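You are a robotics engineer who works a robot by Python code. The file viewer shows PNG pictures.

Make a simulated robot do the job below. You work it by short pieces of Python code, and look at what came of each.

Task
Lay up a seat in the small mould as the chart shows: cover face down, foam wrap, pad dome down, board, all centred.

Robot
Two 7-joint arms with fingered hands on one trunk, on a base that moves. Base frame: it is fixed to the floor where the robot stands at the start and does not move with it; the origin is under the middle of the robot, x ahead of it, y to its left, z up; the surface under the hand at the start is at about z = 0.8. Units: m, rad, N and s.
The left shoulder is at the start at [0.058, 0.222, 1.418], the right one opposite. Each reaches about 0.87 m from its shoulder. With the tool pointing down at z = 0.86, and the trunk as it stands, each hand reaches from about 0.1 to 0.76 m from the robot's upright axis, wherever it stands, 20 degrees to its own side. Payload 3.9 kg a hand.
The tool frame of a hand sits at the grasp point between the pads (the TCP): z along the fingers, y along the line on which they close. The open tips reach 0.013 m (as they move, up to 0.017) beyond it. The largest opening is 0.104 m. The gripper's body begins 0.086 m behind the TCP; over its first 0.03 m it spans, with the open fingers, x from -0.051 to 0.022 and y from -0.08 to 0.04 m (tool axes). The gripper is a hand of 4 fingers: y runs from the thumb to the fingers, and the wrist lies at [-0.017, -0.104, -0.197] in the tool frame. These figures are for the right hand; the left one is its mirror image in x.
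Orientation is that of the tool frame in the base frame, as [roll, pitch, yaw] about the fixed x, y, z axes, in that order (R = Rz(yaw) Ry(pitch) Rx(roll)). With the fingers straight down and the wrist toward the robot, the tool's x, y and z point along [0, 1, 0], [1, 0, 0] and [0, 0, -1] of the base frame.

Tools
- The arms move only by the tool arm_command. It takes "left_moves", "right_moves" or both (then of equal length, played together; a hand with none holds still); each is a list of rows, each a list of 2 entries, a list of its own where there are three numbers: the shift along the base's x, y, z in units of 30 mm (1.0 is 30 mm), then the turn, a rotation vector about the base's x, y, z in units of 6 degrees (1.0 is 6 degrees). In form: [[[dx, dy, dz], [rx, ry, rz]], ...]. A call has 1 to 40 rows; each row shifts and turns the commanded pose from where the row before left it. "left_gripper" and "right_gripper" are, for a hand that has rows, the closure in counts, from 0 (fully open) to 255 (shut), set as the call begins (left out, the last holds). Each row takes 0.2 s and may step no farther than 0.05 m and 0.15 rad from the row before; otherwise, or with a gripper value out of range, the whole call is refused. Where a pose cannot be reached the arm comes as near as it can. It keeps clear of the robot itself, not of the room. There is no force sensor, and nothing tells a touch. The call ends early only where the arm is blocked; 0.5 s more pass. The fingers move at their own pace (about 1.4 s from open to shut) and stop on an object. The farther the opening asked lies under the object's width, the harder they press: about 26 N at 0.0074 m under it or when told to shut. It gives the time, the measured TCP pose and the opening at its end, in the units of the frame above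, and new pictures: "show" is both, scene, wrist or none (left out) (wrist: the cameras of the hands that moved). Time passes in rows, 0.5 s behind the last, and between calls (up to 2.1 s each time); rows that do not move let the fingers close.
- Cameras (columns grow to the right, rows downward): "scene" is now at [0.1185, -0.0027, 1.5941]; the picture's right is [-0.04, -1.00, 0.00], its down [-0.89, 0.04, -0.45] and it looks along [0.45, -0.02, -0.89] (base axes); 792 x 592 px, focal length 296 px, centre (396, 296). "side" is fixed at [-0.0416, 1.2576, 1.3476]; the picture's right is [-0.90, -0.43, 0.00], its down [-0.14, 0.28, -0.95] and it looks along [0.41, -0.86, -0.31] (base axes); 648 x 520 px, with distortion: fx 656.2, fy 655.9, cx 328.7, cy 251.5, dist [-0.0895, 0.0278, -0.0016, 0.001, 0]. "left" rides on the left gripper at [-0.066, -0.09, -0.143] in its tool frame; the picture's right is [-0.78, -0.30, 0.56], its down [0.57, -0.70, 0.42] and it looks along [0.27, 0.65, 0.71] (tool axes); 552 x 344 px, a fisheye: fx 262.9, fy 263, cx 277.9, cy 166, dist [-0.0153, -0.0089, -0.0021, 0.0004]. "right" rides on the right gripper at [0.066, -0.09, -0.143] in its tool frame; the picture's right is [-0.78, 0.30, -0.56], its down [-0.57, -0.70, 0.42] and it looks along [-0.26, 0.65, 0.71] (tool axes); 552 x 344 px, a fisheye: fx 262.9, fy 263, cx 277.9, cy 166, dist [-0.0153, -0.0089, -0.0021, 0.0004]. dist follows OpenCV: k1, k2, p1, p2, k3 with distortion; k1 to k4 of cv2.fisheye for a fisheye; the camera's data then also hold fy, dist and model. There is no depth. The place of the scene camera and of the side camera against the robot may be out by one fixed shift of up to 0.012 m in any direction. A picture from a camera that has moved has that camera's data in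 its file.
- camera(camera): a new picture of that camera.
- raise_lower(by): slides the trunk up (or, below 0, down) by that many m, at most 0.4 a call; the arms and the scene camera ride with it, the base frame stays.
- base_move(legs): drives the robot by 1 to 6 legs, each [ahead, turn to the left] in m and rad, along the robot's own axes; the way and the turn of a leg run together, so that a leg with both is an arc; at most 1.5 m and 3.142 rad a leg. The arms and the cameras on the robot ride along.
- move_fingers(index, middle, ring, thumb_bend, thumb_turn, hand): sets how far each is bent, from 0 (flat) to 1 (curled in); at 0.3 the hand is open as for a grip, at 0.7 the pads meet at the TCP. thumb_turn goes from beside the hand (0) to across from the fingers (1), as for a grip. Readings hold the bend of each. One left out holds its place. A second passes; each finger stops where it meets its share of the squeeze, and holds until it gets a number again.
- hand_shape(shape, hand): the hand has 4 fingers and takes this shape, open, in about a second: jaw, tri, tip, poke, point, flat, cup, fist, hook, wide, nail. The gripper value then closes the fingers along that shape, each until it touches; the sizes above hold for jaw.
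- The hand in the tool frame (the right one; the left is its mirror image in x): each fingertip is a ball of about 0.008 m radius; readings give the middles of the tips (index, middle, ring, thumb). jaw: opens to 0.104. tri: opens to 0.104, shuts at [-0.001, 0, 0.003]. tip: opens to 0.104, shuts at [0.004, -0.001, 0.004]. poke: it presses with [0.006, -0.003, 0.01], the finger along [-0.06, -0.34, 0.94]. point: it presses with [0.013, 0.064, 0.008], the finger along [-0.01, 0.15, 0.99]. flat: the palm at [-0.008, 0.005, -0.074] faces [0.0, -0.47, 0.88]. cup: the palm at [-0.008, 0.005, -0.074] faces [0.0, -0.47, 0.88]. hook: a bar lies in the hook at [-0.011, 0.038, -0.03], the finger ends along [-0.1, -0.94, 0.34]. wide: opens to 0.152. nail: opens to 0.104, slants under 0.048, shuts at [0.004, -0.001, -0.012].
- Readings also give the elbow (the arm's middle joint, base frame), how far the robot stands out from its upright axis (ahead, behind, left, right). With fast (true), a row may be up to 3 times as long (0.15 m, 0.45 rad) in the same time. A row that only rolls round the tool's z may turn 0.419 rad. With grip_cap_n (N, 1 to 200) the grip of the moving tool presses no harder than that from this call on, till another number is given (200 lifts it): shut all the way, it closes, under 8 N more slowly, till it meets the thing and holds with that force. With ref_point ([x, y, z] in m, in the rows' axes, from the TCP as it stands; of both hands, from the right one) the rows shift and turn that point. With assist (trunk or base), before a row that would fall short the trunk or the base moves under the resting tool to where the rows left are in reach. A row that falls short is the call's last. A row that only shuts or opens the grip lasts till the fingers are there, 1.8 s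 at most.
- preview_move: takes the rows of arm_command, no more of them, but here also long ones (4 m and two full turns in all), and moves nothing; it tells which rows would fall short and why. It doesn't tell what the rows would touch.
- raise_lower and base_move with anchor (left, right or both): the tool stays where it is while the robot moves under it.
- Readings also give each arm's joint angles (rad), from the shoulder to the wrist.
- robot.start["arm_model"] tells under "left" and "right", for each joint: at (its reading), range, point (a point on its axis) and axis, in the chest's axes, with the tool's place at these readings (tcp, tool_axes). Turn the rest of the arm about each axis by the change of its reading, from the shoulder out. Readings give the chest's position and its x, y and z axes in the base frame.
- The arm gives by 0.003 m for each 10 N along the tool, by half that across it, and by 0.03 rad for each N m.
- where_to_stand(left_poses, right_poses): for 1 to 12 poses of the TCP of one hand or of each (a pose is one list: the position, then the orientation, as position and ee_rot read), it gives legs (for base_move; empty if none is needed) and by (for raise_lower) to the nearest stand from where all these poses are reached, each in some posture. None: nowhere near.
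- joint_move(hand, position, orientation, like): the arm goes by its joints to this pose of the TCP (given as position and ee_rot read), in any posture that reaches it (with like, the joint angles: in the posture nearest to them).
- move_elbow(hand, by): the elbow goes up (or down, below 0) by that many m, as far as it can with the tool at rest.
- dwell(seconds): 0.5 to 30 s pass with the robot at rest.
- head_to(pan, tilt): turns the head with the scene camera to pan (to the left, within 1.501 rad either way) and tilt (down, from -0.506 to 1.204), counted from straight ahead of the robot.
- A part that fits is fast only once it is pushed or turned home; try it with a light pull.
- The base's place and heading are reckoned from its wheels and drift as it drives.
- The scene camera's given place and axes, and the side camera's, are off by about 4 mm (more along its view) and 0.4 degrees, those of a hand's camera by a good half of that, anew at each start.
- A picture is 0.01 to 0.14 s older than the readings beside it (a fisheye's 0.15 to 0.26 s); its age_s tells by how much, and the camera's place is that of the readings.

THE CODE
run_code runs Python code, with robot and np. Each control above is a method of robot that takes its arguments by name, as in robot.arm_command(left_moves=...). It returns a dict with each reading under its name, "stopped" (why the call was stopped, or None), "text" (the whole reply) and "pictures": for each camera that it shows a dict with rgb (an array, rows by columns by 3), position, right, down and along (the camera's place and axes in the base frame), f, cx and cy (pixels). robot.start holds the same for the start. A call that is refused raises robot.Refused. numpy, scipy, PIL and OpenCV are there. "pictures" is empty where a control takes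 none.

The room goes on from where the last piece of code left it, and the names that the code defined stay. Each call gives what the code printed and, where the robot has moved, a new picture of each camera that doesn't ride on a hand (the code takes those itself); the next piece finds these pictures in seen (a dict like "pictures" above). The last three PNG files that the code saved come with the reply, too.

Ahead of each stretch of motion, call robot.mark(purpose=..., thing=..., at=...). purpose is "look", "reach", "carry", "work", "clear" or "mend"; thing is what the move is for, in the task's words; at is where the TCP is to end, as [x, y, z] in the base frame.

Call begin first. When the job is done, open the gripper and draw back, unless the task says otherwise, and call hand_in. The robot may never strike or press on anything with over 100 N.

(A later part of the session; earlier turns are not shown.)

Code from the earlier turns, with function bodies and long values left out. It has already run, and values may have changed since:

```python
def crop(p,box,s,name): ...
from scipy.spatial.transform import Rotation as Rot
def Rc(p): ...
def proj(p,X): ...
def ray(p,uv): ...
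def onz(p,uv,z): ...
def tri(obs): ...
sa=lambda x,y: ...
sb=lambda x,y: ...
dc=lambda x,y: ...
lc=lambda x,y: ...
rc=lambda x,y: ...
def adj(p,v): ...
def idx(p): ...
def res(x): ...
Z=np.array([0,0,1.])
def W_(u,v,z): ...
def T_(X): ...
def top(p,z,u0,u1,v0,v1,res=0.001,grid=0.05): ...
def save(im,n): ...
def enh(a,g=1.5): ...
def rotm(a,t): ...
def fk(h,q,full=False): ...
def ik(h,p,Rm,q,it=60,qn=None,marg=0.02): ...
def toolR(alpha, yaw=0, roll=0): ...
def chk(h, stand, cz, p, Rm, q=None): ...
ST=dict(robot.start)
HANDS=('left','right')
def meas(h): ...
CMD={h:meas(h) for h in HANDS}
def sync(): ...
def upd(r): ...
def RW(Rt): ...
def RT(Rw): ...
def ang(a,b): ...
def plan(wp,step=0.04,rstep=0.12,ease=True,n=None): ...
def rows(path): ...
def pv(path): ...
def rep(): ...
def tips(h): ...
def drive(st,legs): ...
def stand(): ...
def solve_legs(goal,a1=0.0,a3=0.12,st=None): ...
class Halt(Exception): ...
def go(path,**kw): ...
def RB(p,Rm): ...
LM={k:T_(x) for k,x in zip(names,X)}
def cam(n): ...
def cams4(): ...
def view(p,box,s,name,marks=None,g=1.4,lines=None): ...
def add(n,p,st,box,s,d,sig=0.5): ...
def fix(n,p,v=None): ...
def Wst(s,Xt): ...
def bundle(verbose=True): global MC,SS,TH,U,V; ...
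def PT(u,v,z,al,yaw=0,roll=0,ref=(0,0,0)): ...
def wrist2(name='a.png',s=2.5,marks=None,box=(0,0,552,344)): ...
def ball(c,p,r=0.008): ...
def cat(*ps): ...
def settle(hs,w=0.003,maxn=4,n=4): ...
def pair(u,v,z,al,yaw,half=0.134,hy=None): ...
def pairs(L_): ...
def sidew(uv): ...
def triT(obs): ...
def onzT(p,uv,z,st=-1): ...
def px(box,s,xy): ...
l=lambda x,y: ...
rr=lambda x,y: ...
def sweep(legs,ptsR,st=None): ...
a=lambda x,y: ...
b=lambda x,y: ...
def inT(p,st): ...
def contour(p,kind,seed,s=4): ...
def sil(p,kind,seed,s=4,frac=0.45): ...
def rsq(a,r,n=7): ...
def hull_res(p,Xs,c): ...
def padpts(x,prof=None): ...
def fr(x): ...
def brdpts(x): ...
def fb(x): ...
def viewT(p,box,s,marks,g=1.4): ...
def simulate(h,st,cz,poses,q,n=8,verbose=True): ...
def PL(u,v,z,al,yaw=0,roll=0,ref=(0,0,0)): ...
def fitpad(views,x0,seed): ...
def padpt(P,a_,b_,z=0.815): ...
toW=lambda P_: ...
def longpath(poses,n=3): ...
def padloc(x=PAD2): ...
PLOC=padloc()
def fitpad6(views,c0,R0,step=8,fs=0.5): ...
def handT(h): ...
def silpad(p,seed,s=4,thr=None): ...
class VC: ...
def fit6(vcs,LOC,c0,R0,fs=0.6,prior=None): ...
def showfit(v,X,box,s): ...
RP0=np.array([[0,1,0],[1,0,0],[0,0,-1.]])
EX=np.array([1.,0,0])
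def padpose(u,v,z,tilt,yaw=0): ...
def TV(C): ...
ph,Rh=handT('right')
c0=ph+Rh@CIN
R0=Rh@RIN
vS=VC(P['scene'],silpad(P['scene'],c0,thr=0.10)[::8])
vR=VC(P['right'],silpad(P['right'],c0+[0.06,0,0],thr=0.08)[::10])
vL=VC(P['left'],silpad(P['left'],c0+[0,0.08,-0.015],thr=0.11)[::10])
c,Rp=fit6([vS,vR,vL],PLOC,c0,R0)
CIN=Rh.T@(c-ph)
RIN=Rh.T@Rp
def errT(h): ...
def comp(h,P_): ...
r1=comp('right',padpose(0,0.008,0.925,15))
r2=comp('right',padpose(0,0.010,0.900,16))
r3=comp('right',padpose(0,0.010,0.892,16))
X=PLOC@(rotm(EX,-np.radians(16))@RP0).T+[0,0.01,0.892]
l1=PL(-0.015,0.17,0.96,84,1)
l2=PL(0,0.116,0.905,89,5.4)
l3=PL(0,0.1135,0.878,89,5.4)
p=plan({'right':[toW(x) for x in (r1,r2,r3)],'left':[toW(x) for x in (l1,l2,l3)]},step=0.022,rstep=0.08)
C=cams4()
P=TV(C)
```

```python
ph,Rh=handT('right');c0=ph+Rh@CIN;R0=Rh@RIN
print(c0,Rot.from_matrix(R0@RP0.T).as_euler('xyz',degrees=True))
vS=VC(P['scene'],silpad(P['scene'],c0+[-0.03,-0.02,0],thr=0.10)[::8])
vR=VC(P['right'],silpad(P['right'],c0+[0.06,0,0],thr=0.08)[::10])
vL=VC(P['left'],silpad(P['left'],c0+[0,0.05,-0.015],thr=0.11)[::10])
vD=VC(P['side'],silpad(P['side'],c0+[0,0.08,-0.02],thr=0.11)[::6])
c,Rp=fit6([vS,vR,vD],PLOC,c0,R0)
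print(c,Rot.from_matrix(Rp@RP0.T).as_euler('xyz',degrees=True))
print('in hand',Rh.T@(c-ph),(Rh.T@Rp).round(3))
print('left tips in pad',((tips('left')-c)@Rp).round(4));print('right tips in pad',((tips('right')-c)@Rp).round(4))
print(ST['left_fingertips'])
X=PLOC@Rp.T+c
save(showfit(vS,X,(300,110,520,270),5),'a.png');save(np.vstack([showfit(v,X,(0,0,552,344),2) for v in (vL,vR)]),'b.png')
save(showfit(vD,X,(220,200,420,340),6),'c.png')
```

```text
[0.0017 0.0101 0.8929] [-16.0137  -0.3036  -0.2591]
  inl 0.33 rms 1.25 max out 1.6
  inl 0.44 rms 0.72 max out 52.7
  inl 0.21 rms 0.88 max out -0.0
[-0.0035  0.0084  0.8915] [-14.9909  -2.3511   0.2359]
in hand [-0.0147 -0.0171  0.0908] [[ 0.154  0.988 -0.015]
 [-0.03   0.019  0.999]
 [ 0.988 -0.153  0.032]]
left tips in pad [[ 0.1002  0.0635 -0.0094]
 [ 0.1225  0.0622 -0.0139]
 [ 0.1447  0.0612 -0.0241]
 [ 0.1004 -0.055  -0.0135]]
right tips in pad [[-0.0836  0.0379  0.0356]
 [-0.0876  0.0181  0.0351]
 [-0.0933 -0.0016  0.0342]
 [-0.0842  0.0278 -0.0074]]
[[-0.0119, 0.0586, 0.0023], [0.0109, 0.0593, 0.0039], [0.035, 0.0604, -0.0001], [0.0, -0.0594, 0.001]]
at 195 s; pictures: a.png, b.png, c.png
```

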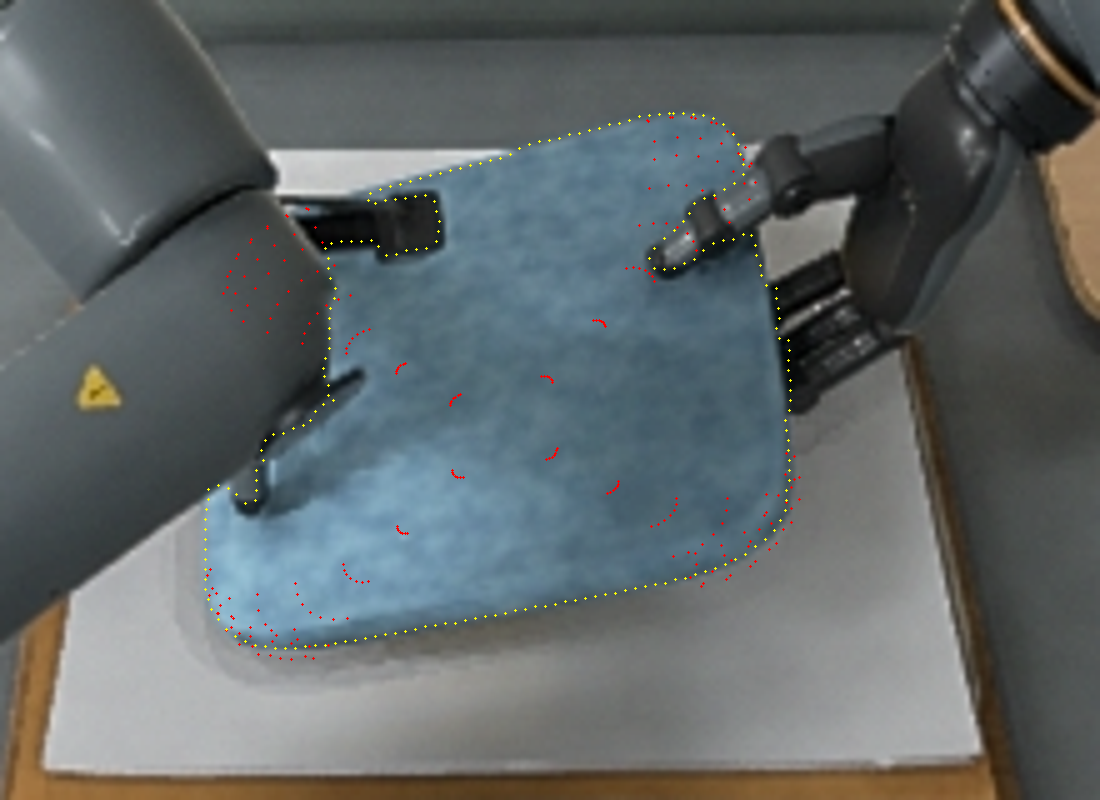

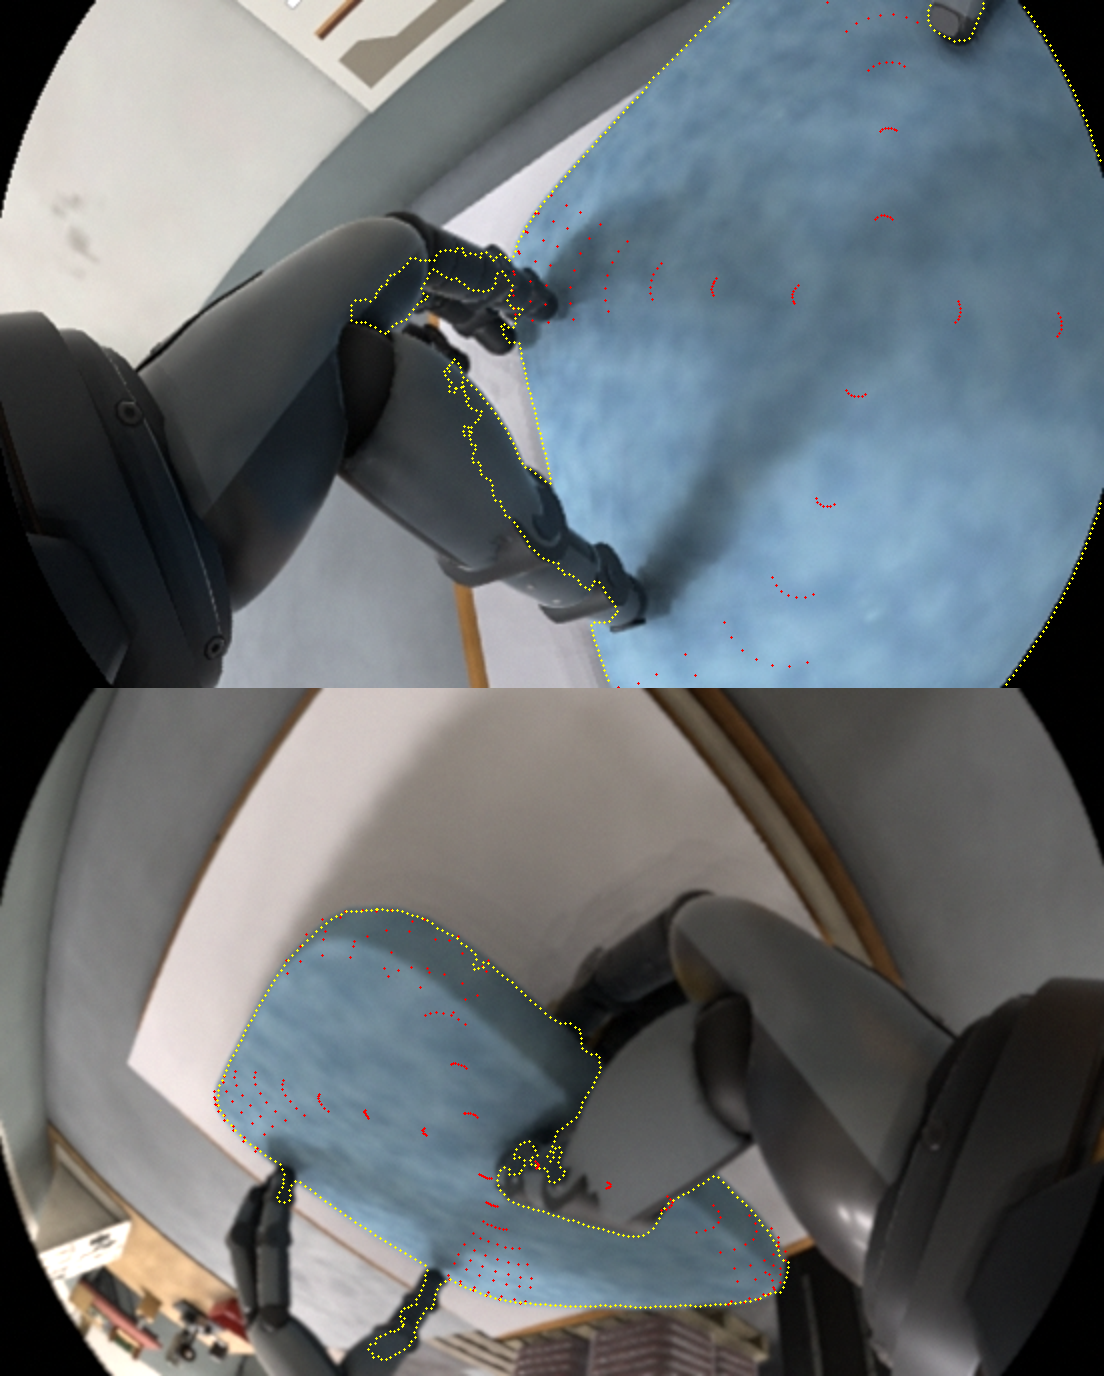

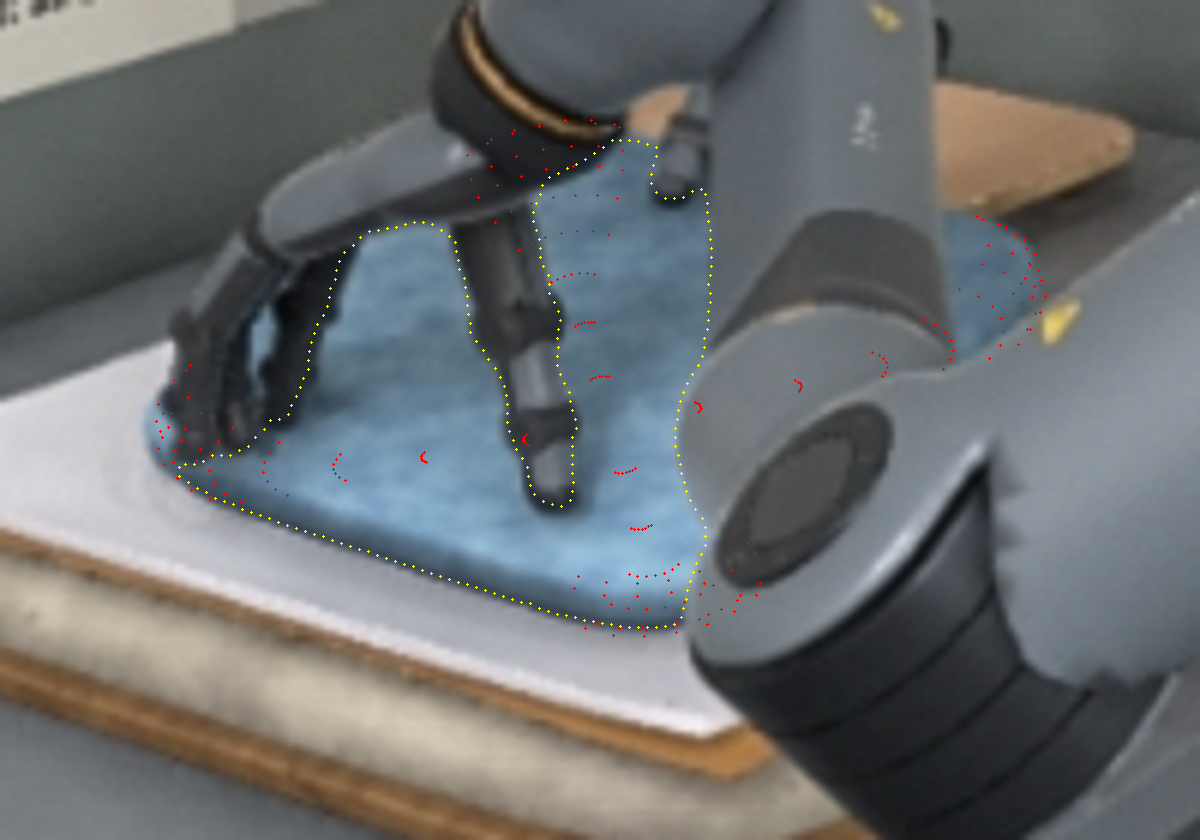

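```python
def cmdT(h): return T_(CMD[h][0]),RT(CMD[h][1])
pr,Rr=cmdT('right');pl,Rl=cmdT('left')
def rp(du,dv,dz,da): return (pr+[du,dv,dz],rotm(EX,-np.radians(da))@Rr)
lp=(pl+[0,0,-0.003],Rl)
pa={'right':[toW(rp(0,0,0,0)),toW(rp(0,0,0.001,1)),toW(rp(0,-0.001,0.002,2)),toW(rp(0,-0.002,0.003,3)),toW(rp(0,-0.004,0.004,4)),toW(rp(0,-0.007,0.005,5))],
    'left':[toW((pl+[0,0,-0.002],Rl))]+[toW(lp)]*5}
for dv,dz,da in [(-0.014,0.005,6),(-0.025,0.006,7),(-0.038,0.007,8),(-0.052,0.008,9),(-0.068,0.011,11),(-0.085,0.017,13),(-0.10,0.025,15),(-0.108,0.031,16)]:
    pa['right'].append(toW(rp(0,dv,dz,da)));pa['left'].append(toW(lp))
pv(pa)
robot.mark(purpose='clear',thing='pad',at=[float(x) for x in pa['right'][-1][0]])
r=go(pa,right_gripper=110)
print(tips('left').round(4),tips('right').round(4),ST['left_bend'],ST['right_bend'])
C=cams4();P=TV(C)
save(view(C['scene'],(270,80,570,310),4,None),'a.png')
save(np.vstack([view(C[h],(0,0,552,344),2,None) for h in HANDS]),'b.png')
save(view(C['side'],(150,150,450,370),4,None),'c.png')
```

```text
14 rows: every row is in reach
left fingertips at the last pose, as now bent (base frame): [[0.686, 0.178, 0.873], [0.689, 0.201, 0.871], [0.691, 0.224, 0.875], [0.568, 0.199, 0.872]]
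right fingertips at the last pose, as now bent (base frame): [[0.609, -0.116, 0.912], [0.589, -0.116, 0.914], [0.569, -0.118, 0.917], [0.602, -0.094, 0.948]]
left T [-0.0009  0.1135  0.8752] err mm [-0.9  0.   0.2] rot [ 0.003 -0.002 -0.   ] w 0.0934 q [ 0.65  0.52 -0.78  1.74  0.26 -1.43  1.03] elb [-0.36  0.35  0.99]
right T [ 0.0236 -0.1886  0.9336] err mm [-0.9  0.4 -1.3] rot [-0.002  0.004  0.002] w 0.06 q [ 0.85  0.65 -0.33  1.24  1.2  -1.86  1.87] elb [-0.31 -0.33  1.06]
t 199.9 chest [-0.0071, 0.2076, 1.1745] base [-0.0049, 0.2094, -0.157]
[[ 0.0585  0.1067  0.8739]
 [ 0.0572  0.1299  0.8725]
 [ 0.0559  0.154   0.8766]
 [-0.06    0.1079  0.873 ]] [[ 0.0348 -0.2038  0.8994]
 [ 0.0138 -0.2068  0.9009]
 [-0.0075 -0.2134  0.9031]
 [ 0.0209 -0.1651  0.9647]] [0.31, 0.3, 0.3, 0.36, 0.98] [0.47, 0.47, 0.47, 0.46, 0.99]
at 201 s; pictures: scene, side, a.png, b.png, c.png
```

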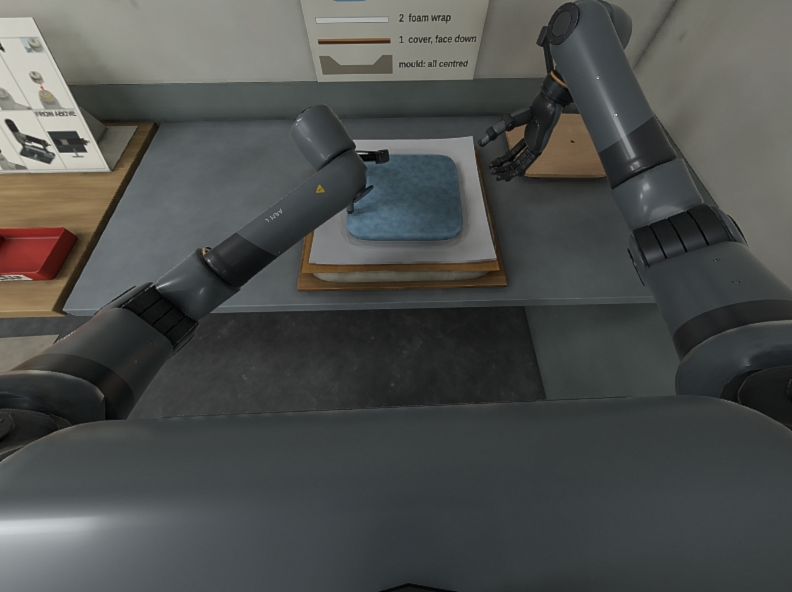

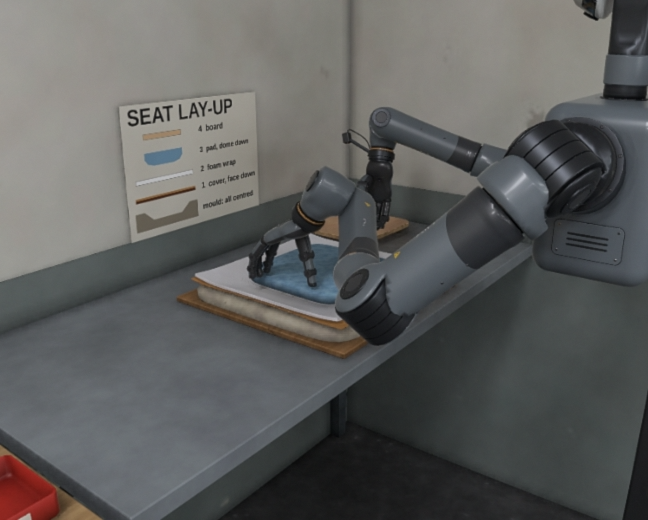

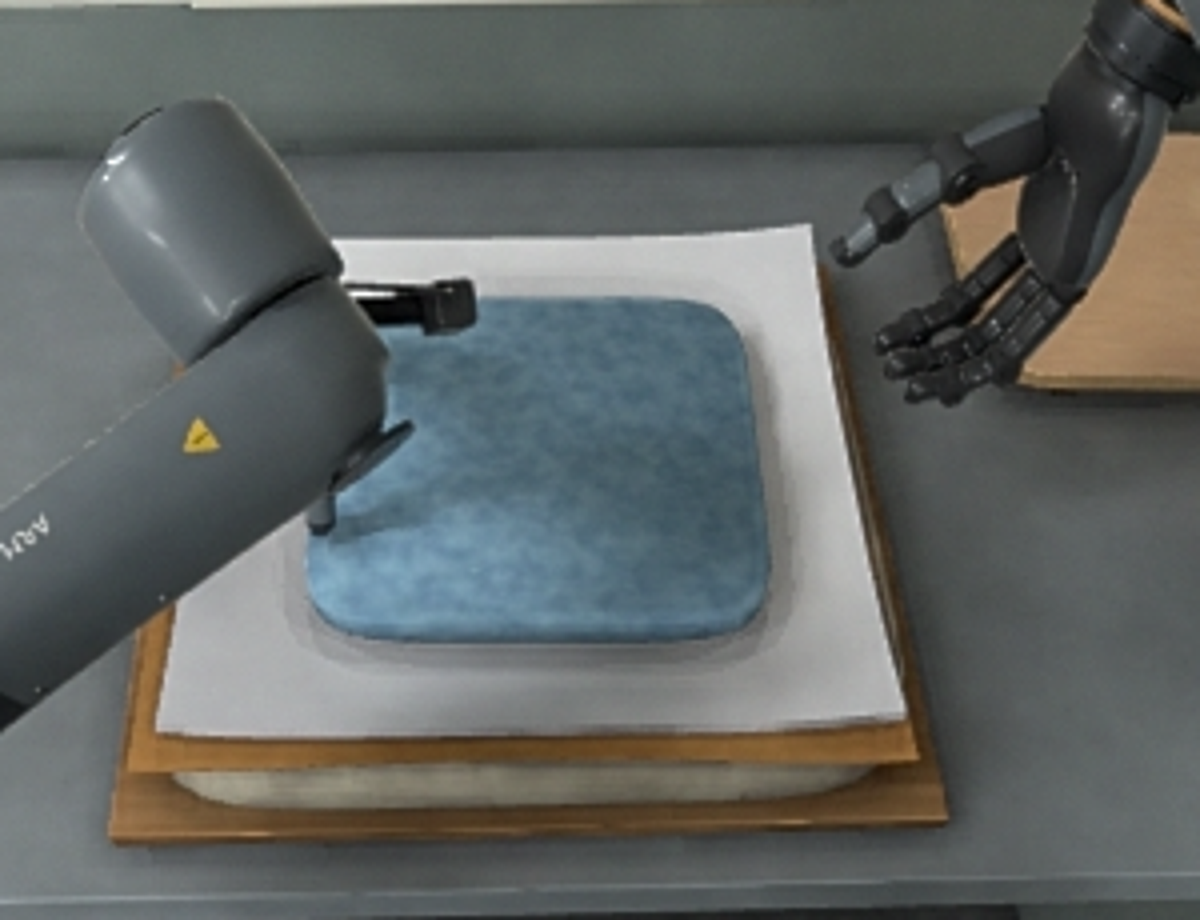

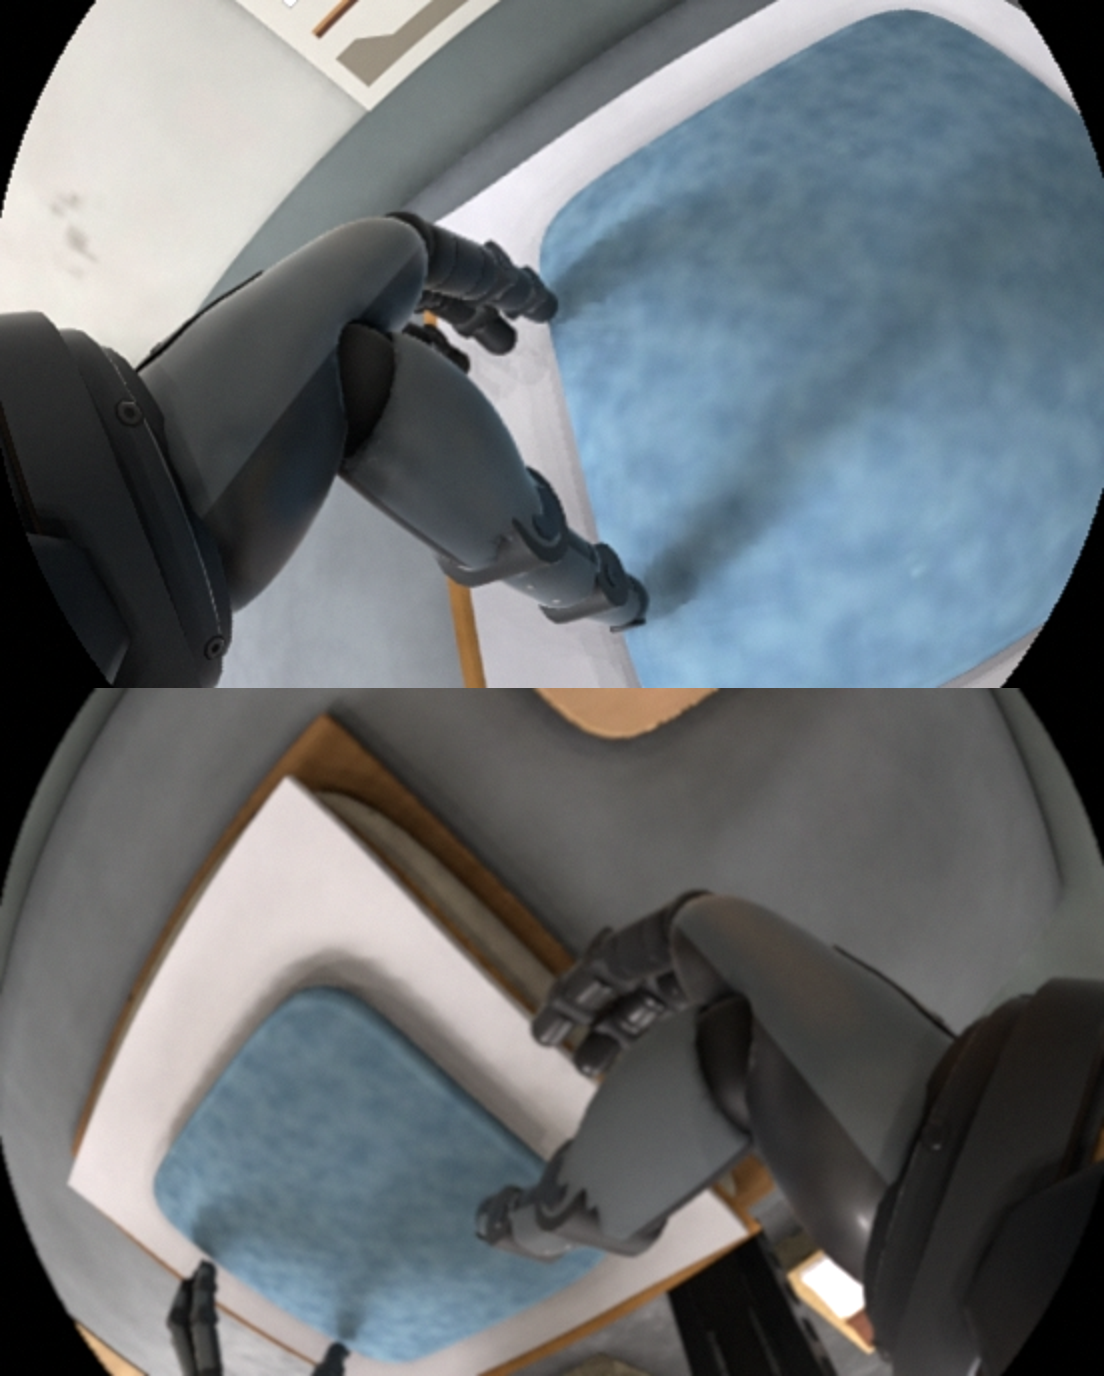

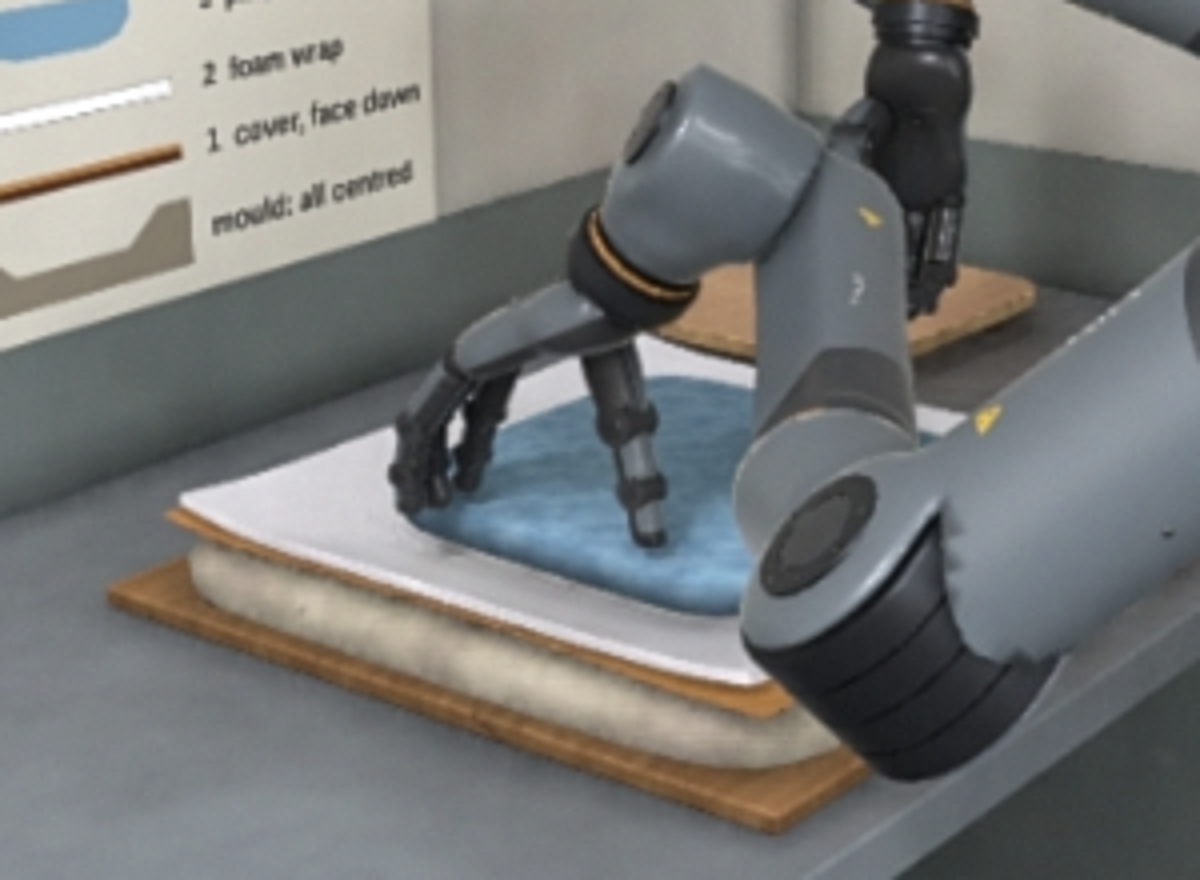

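```python
c0=np.array([0,-0.005,0.86]);R0=RP0
vS=VC(P['scene'],silpad(P['scene'],c0+[-0.03,-0.02,0],thr=0.12)[::6])
vR=VC(P['right'],silpad(P['right'],c0+[0.06,0,0],thr=0.08)[::8])
vL=VC(P['left'],silpad(P['left'],c0+[0,0.05,0],thr=0.13)[::10])
vD=VC(P['side'],silpad(P['side'],c0+[0,0.08,0],thr=0.11)[::6])
def prune(v,X,lim=5):
    r=v.res(X);k=abs(r)<lim;v.c=v.c[k];v.w=v.w[k];v.cont=v.cont[k]
TOPL=PLOC[PLOC[:,2]<0.0145]
c,Rp=fit6([vS,vR],TOPL,c0,R0)
print(c,Rot.from_matrix(Rp@RP0.T).as_euler('xyz',degrees=True))
X=TOPL@Rp.T+c
for v in (vS,vR,vL,vD): prune(v,X,4)
c,Rp=fit6([vS,vR,vL,vD],TOPL,c,Rp)
print(c,Rot.from_matrix(Rp@RP0.T).as_euler('xyz',degrees=True))
X=TOPL@Rp.T+c
save(showfit(vS,X,(290,120,520,300),5),'a.png');save(np.vstack([showfit(v,X,(0,0,552,344),2) for v in (vL,vR)]),'b.png')
save(showfit(vD,X,(220,200,420,340),6),'c.png')
```

```text
inl 0.62 rms 0.87 max out 0.8
  inl 0.74 rms 0.51 max out 8.3
[-0.0008 -0.0094  0.8599] [-0.6951  0.7676 -1.4112]
  inl 0.87 rms 0.65 max out 0.4
  inl 0.74 rms 0.83 max out 1.7
  inl 0.72 rms 0.87 max out 3.7
  inl 0.57 rms 1.13 max out 2.2
[ 0.0006 -0.0093  0.8598] [-0.6572  0.7537 -1.3658]
at 201 s; pictures: a.png, b.png, c.png
```

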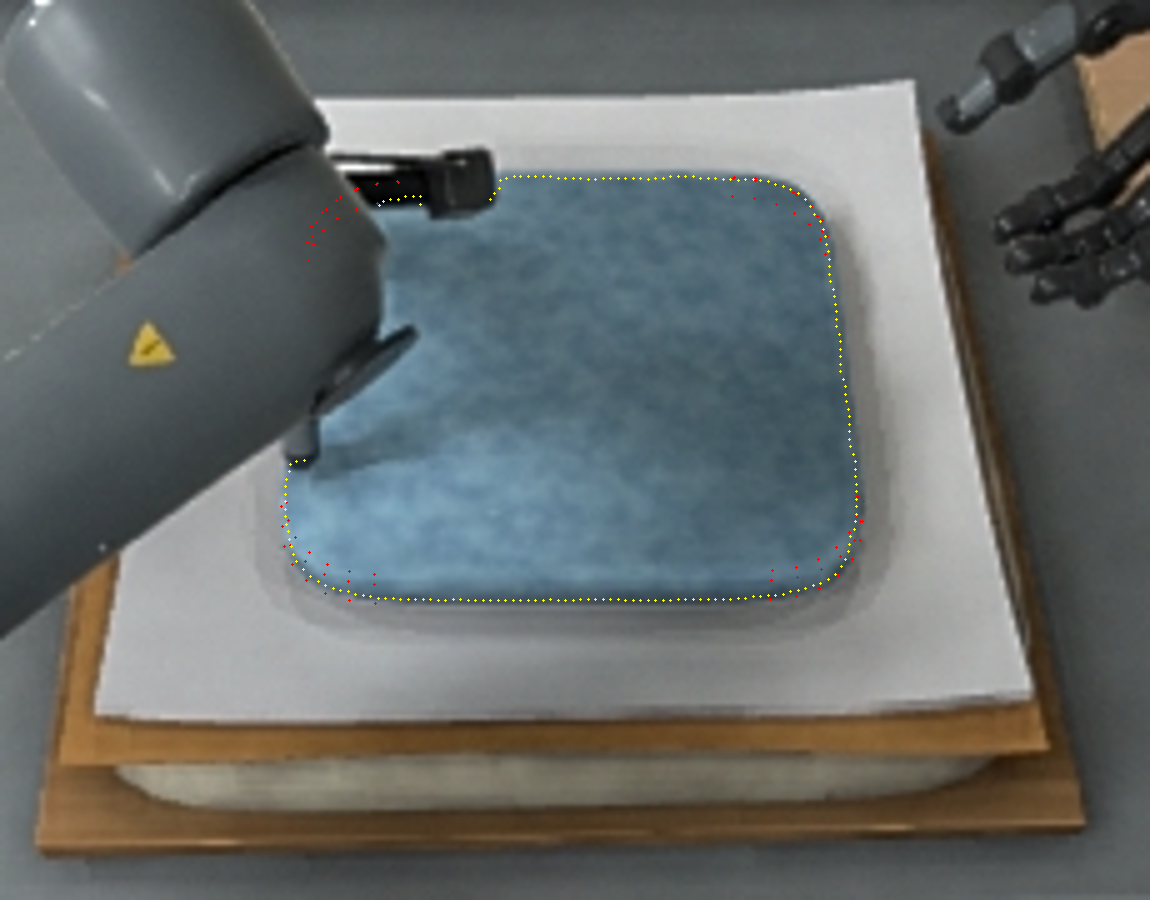

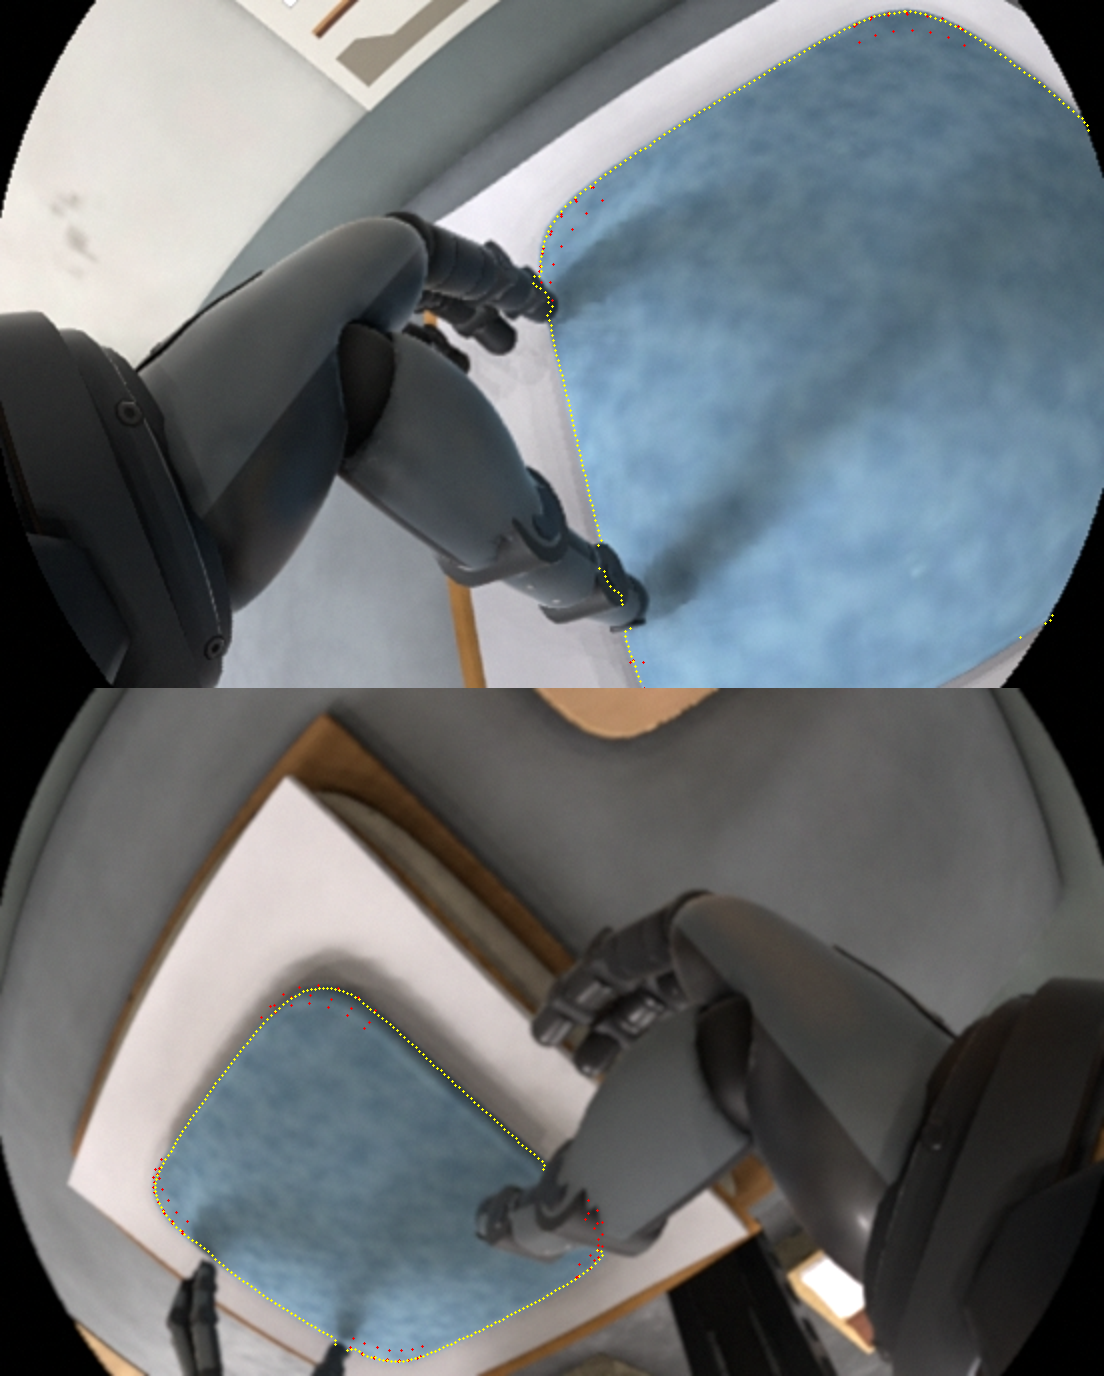

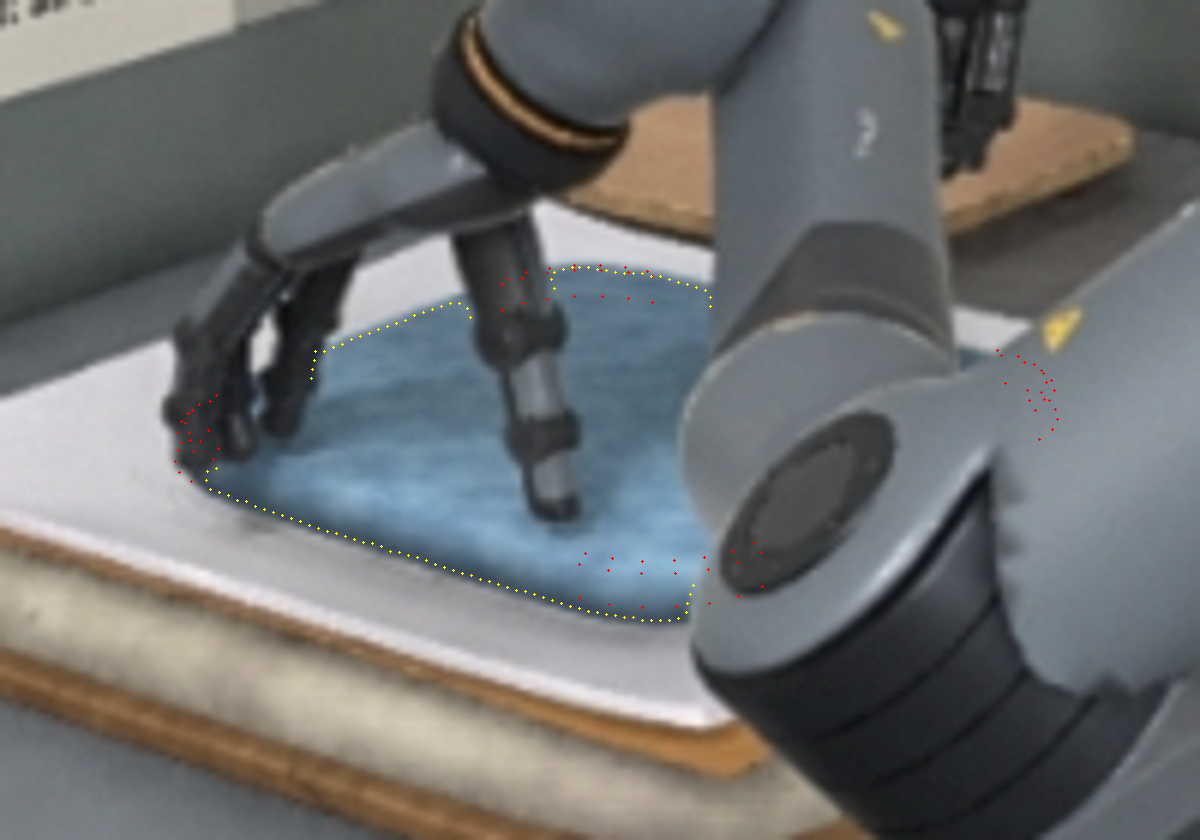

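```python
PADc,PADR=c.copy(),Rp.copy()
print({k:np.round(v,4) for k,v in LM.items()})
def sq(a,z,n=40,c=(0,0)):
    t=np.linspace(-a,a,n);o=np.vstack([np.c_[t,np.full(n,a)],np.c_[t,np.full(n,-a)],np.c_[np.full(n,a),t],np.c_[np.full(n,-a),t]])
    return np.c_[o+np.array(c),np.full(4*n,z)]
X=np.vstack([sq(0.218,0.8105),sq(0.203,0.826)])
save(viewT(P['scene'],(290,120,520,300),5,X),'a.png')
save(np.vstack([viewT(P[h],(0,0,552,344),2.2,X[(X-P[h]['position'])@P[h]['along']>0.02]) for h in HANDS]),'b.png')
save(viewT(P['side'],(160,220,420,370),4.5,X),'c.png')
```

```text
{'cover FR': array([0.1766, 0.2596, 0.8062]), 'cover NR': array([-0.2199,  0.2724,  0.8014]), 'cover NL': array([-0.2065,  0.67  ,  0.8057]), 'wrap FR': array([0.2151, 0.2871, 0.8064]), 'base NL': array([-0.2179,  0.2196,  0.8091]), 'base FL': array([0.2178, 0.2195, 0.8091]), 'base NR': array([-0.2178, -0.2196,  0.8091]), 'base FR': array([ 0.2179, -0.2196,  0.8091]), 'hole1': array([ 0.2125, -0.3848,  0.8247]), 'hole2': array([ 0.2091, -0.4754,  0.8248]), 'table NL': array([-0.2483,  0.6978,  0.7999]), 'cover FL': array([0.1947, 0.659 , 0.8015]), 'wrap FL': array([0.2047, 0.6662, 0.8054]), 'w2 NL': array([-0.2804,  0.6488,  0.8067]), 'w2 FL': array([0.0973, 0.6443, 0.8073]), 'w2 NR': array([-0.2862,  0.2692,  0.8065]), 'table NR': array([-0.2482, -0.6188,  0.799 ])}
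at 201 s; pictures: a.png, b.png, c.png
```

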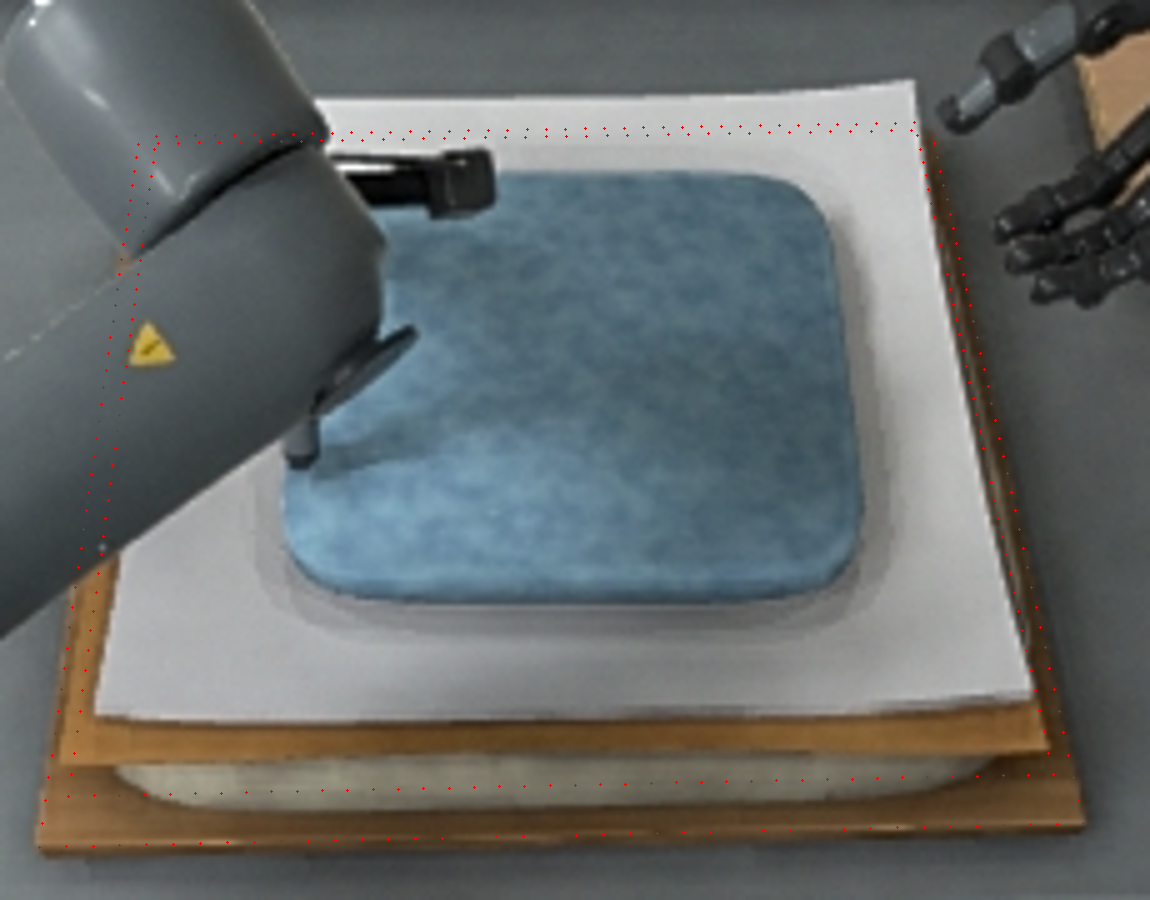

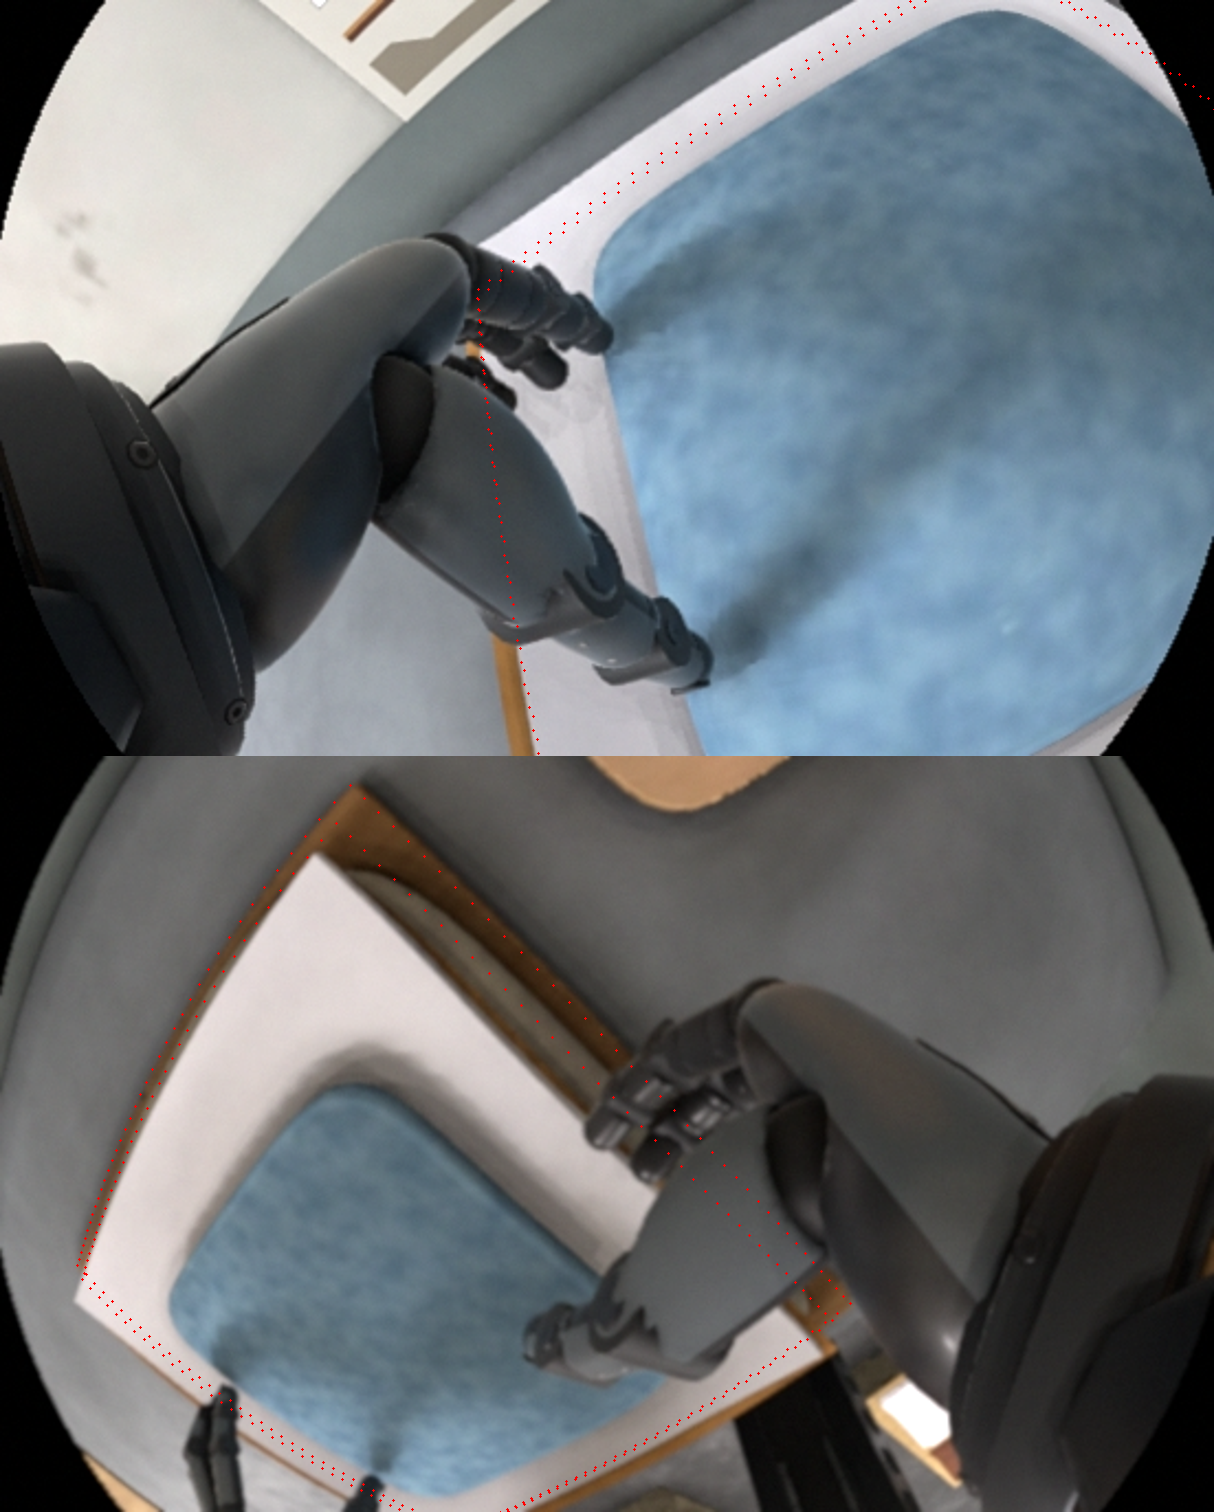

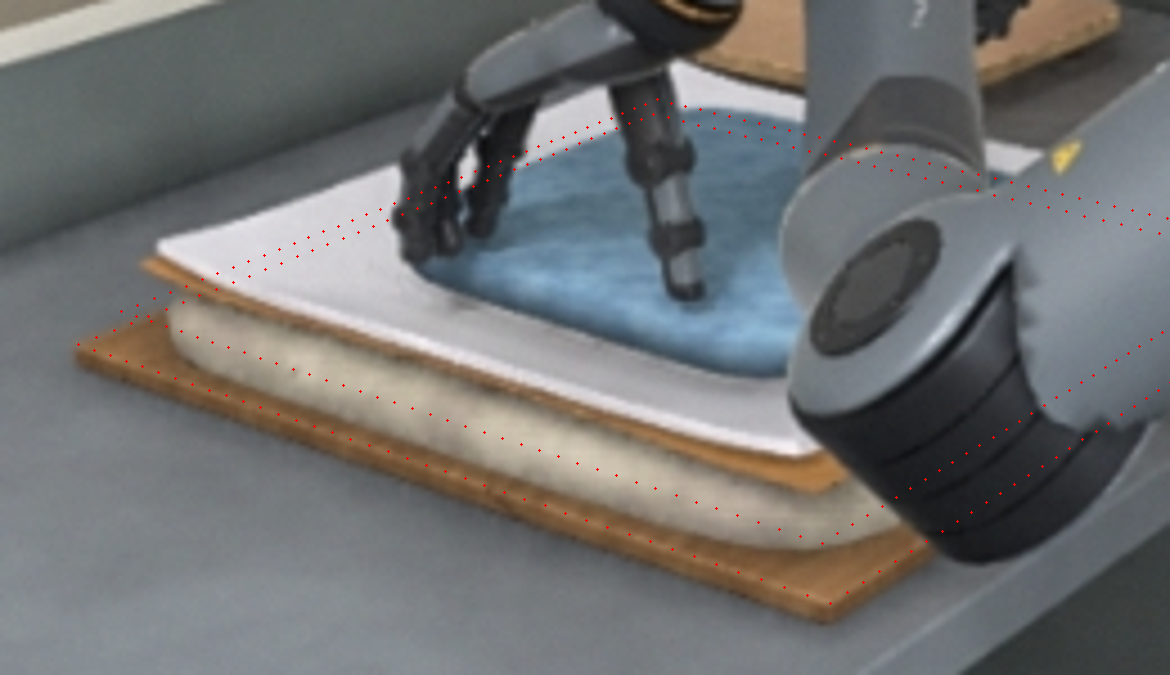

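```python
TIPO={'left':(np.array([-0.0116,0.0585,0.003]),np.array([0,-0.0594,0.001])),'right':(np.array([0.012,0.059,0.003]),np.array([0,-0.06,0.001]))}
def sqp(h,u,v,z,yaw=0,lean=0):
    """mid of index/thumb tip centres at (u,v,z); thumb->index along yaw; lean>0 leans the hand over the thing"""
    i,t=TIPO[h];a=(i-t)/np.linalg.norm(i-t);zz=np.array([0,0,1.])-a*a[2];zz/=np.linalg.norm(zz)
    A=np.array([a,np.cross(zz,a),zz]).T
    B=np.array([[1,0,0],[0,-1,0],[0,0,-1.]]).T
    sg=1 if h=='left' else -1
    Rh_=rotm(Z,np.radians(yaw))@rotm(EX,np.radians(lean*sg))@B@A.T
    return (np.array([u,v,z])-Rh_@((i+t)/2),Rh_)
def sq2(u,v,z,yaw,half,lean=(10,10),du=0):
    d=rotm(Z,np.radians(yaw))@np.array([0,1.,0]);e=rotm(Z,np.radians(yaw))@EX*du
    return {'left':sqp('left',u+e[0]+d[0]*half,v+e[1]+d[1]*half,z,yaw,lean[0]),'right':sqp('right',u+e[0]-d[0]*half,v+e[1]-d[1]*half,z,yaw,lean[1])}
def seq(L_): return {h:[toW(x[h]) for x in L_] for h in HANDS}
pu,pv_,py=0.0003,-0.0093,-1.4
A2=sq2(pu,pv_,0.885,py,0.141);A3=sq2(pu,pv_,0.8545,py,0.141)
for h in HANDS:
    p_,R_=A3[h];print(h,p_.round(3),(np.array(ST['left_fingertips'])*([1,1,1] if h=='left' else [-1,1,1])@R_.T+p_).round(4))
pr,Rr=cmdT('right');pl,Rl=cmdT('left')
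mid=Rot.from_rotvec(Rot.from_matrix(A2['right'][1]@Rr.T).as_rotvec()*0.55).as_matrix()@Rr
A1={'right':(np.array([0.012,-0.18,0.945]),mid),'left':(pl+[0,0.004,0.008],Rl)}
p=plan(seq([A1,A2,A3]),step=0.02,rstep=0.12)
pv(p)
FTP=np.array([[0.012,0.059,0.003],[-0.011,0.06,0.004],[-0.035,0.06,0],[0,-0.06,0.001]])
print([round(float((FTP@RT(q[1]).T+T_(q[0]))[:,2].min()),3) for q in p['right']])
```

```text
left [0.004 0.137 0.857] [[ 0.063   0.1293  0.855 ]
 [ 0.0621  0.1525  0.8575]
 [ 0.0614  0.1756  0.8656]
 [-0.0555  0.1331  0.8545]]
right [-0.003 -0.156  0.858] [[ 0.0562 -0.1512  0.855 ]
 [ 0.0541 -0.1743  0.8575]
 [ 0.0522 -0.1973  0.8656]
 [-0.0623 -0.1489  0.8545]]
18 rows: every row is in reach
left fingertips at the last pose, as now bent (base frame): [[0.693, 0.199, 0.855], [0.697, 0.222, 0.857], [0.699, 0.245, 0.865], [0.576, 0.223, 0.854]]
right fingertips at the last pose, as now bent (base frame): [[0.618, -0.073, 0.851], [0.611, -0.092, 0.854], [0.606, -0.113, 0.861], [0.542, -0.06, 0.851]]
[0.885, 0.89, 0.894, 0.898, 0.901, 0.905, 0.909, 0.913, 0.918, 0.921, 0.921, 0.918, 0.913, 0.904, 0.894, 0.882, 0.864, 0.855]
at 203 s; pictures: scene, side
```

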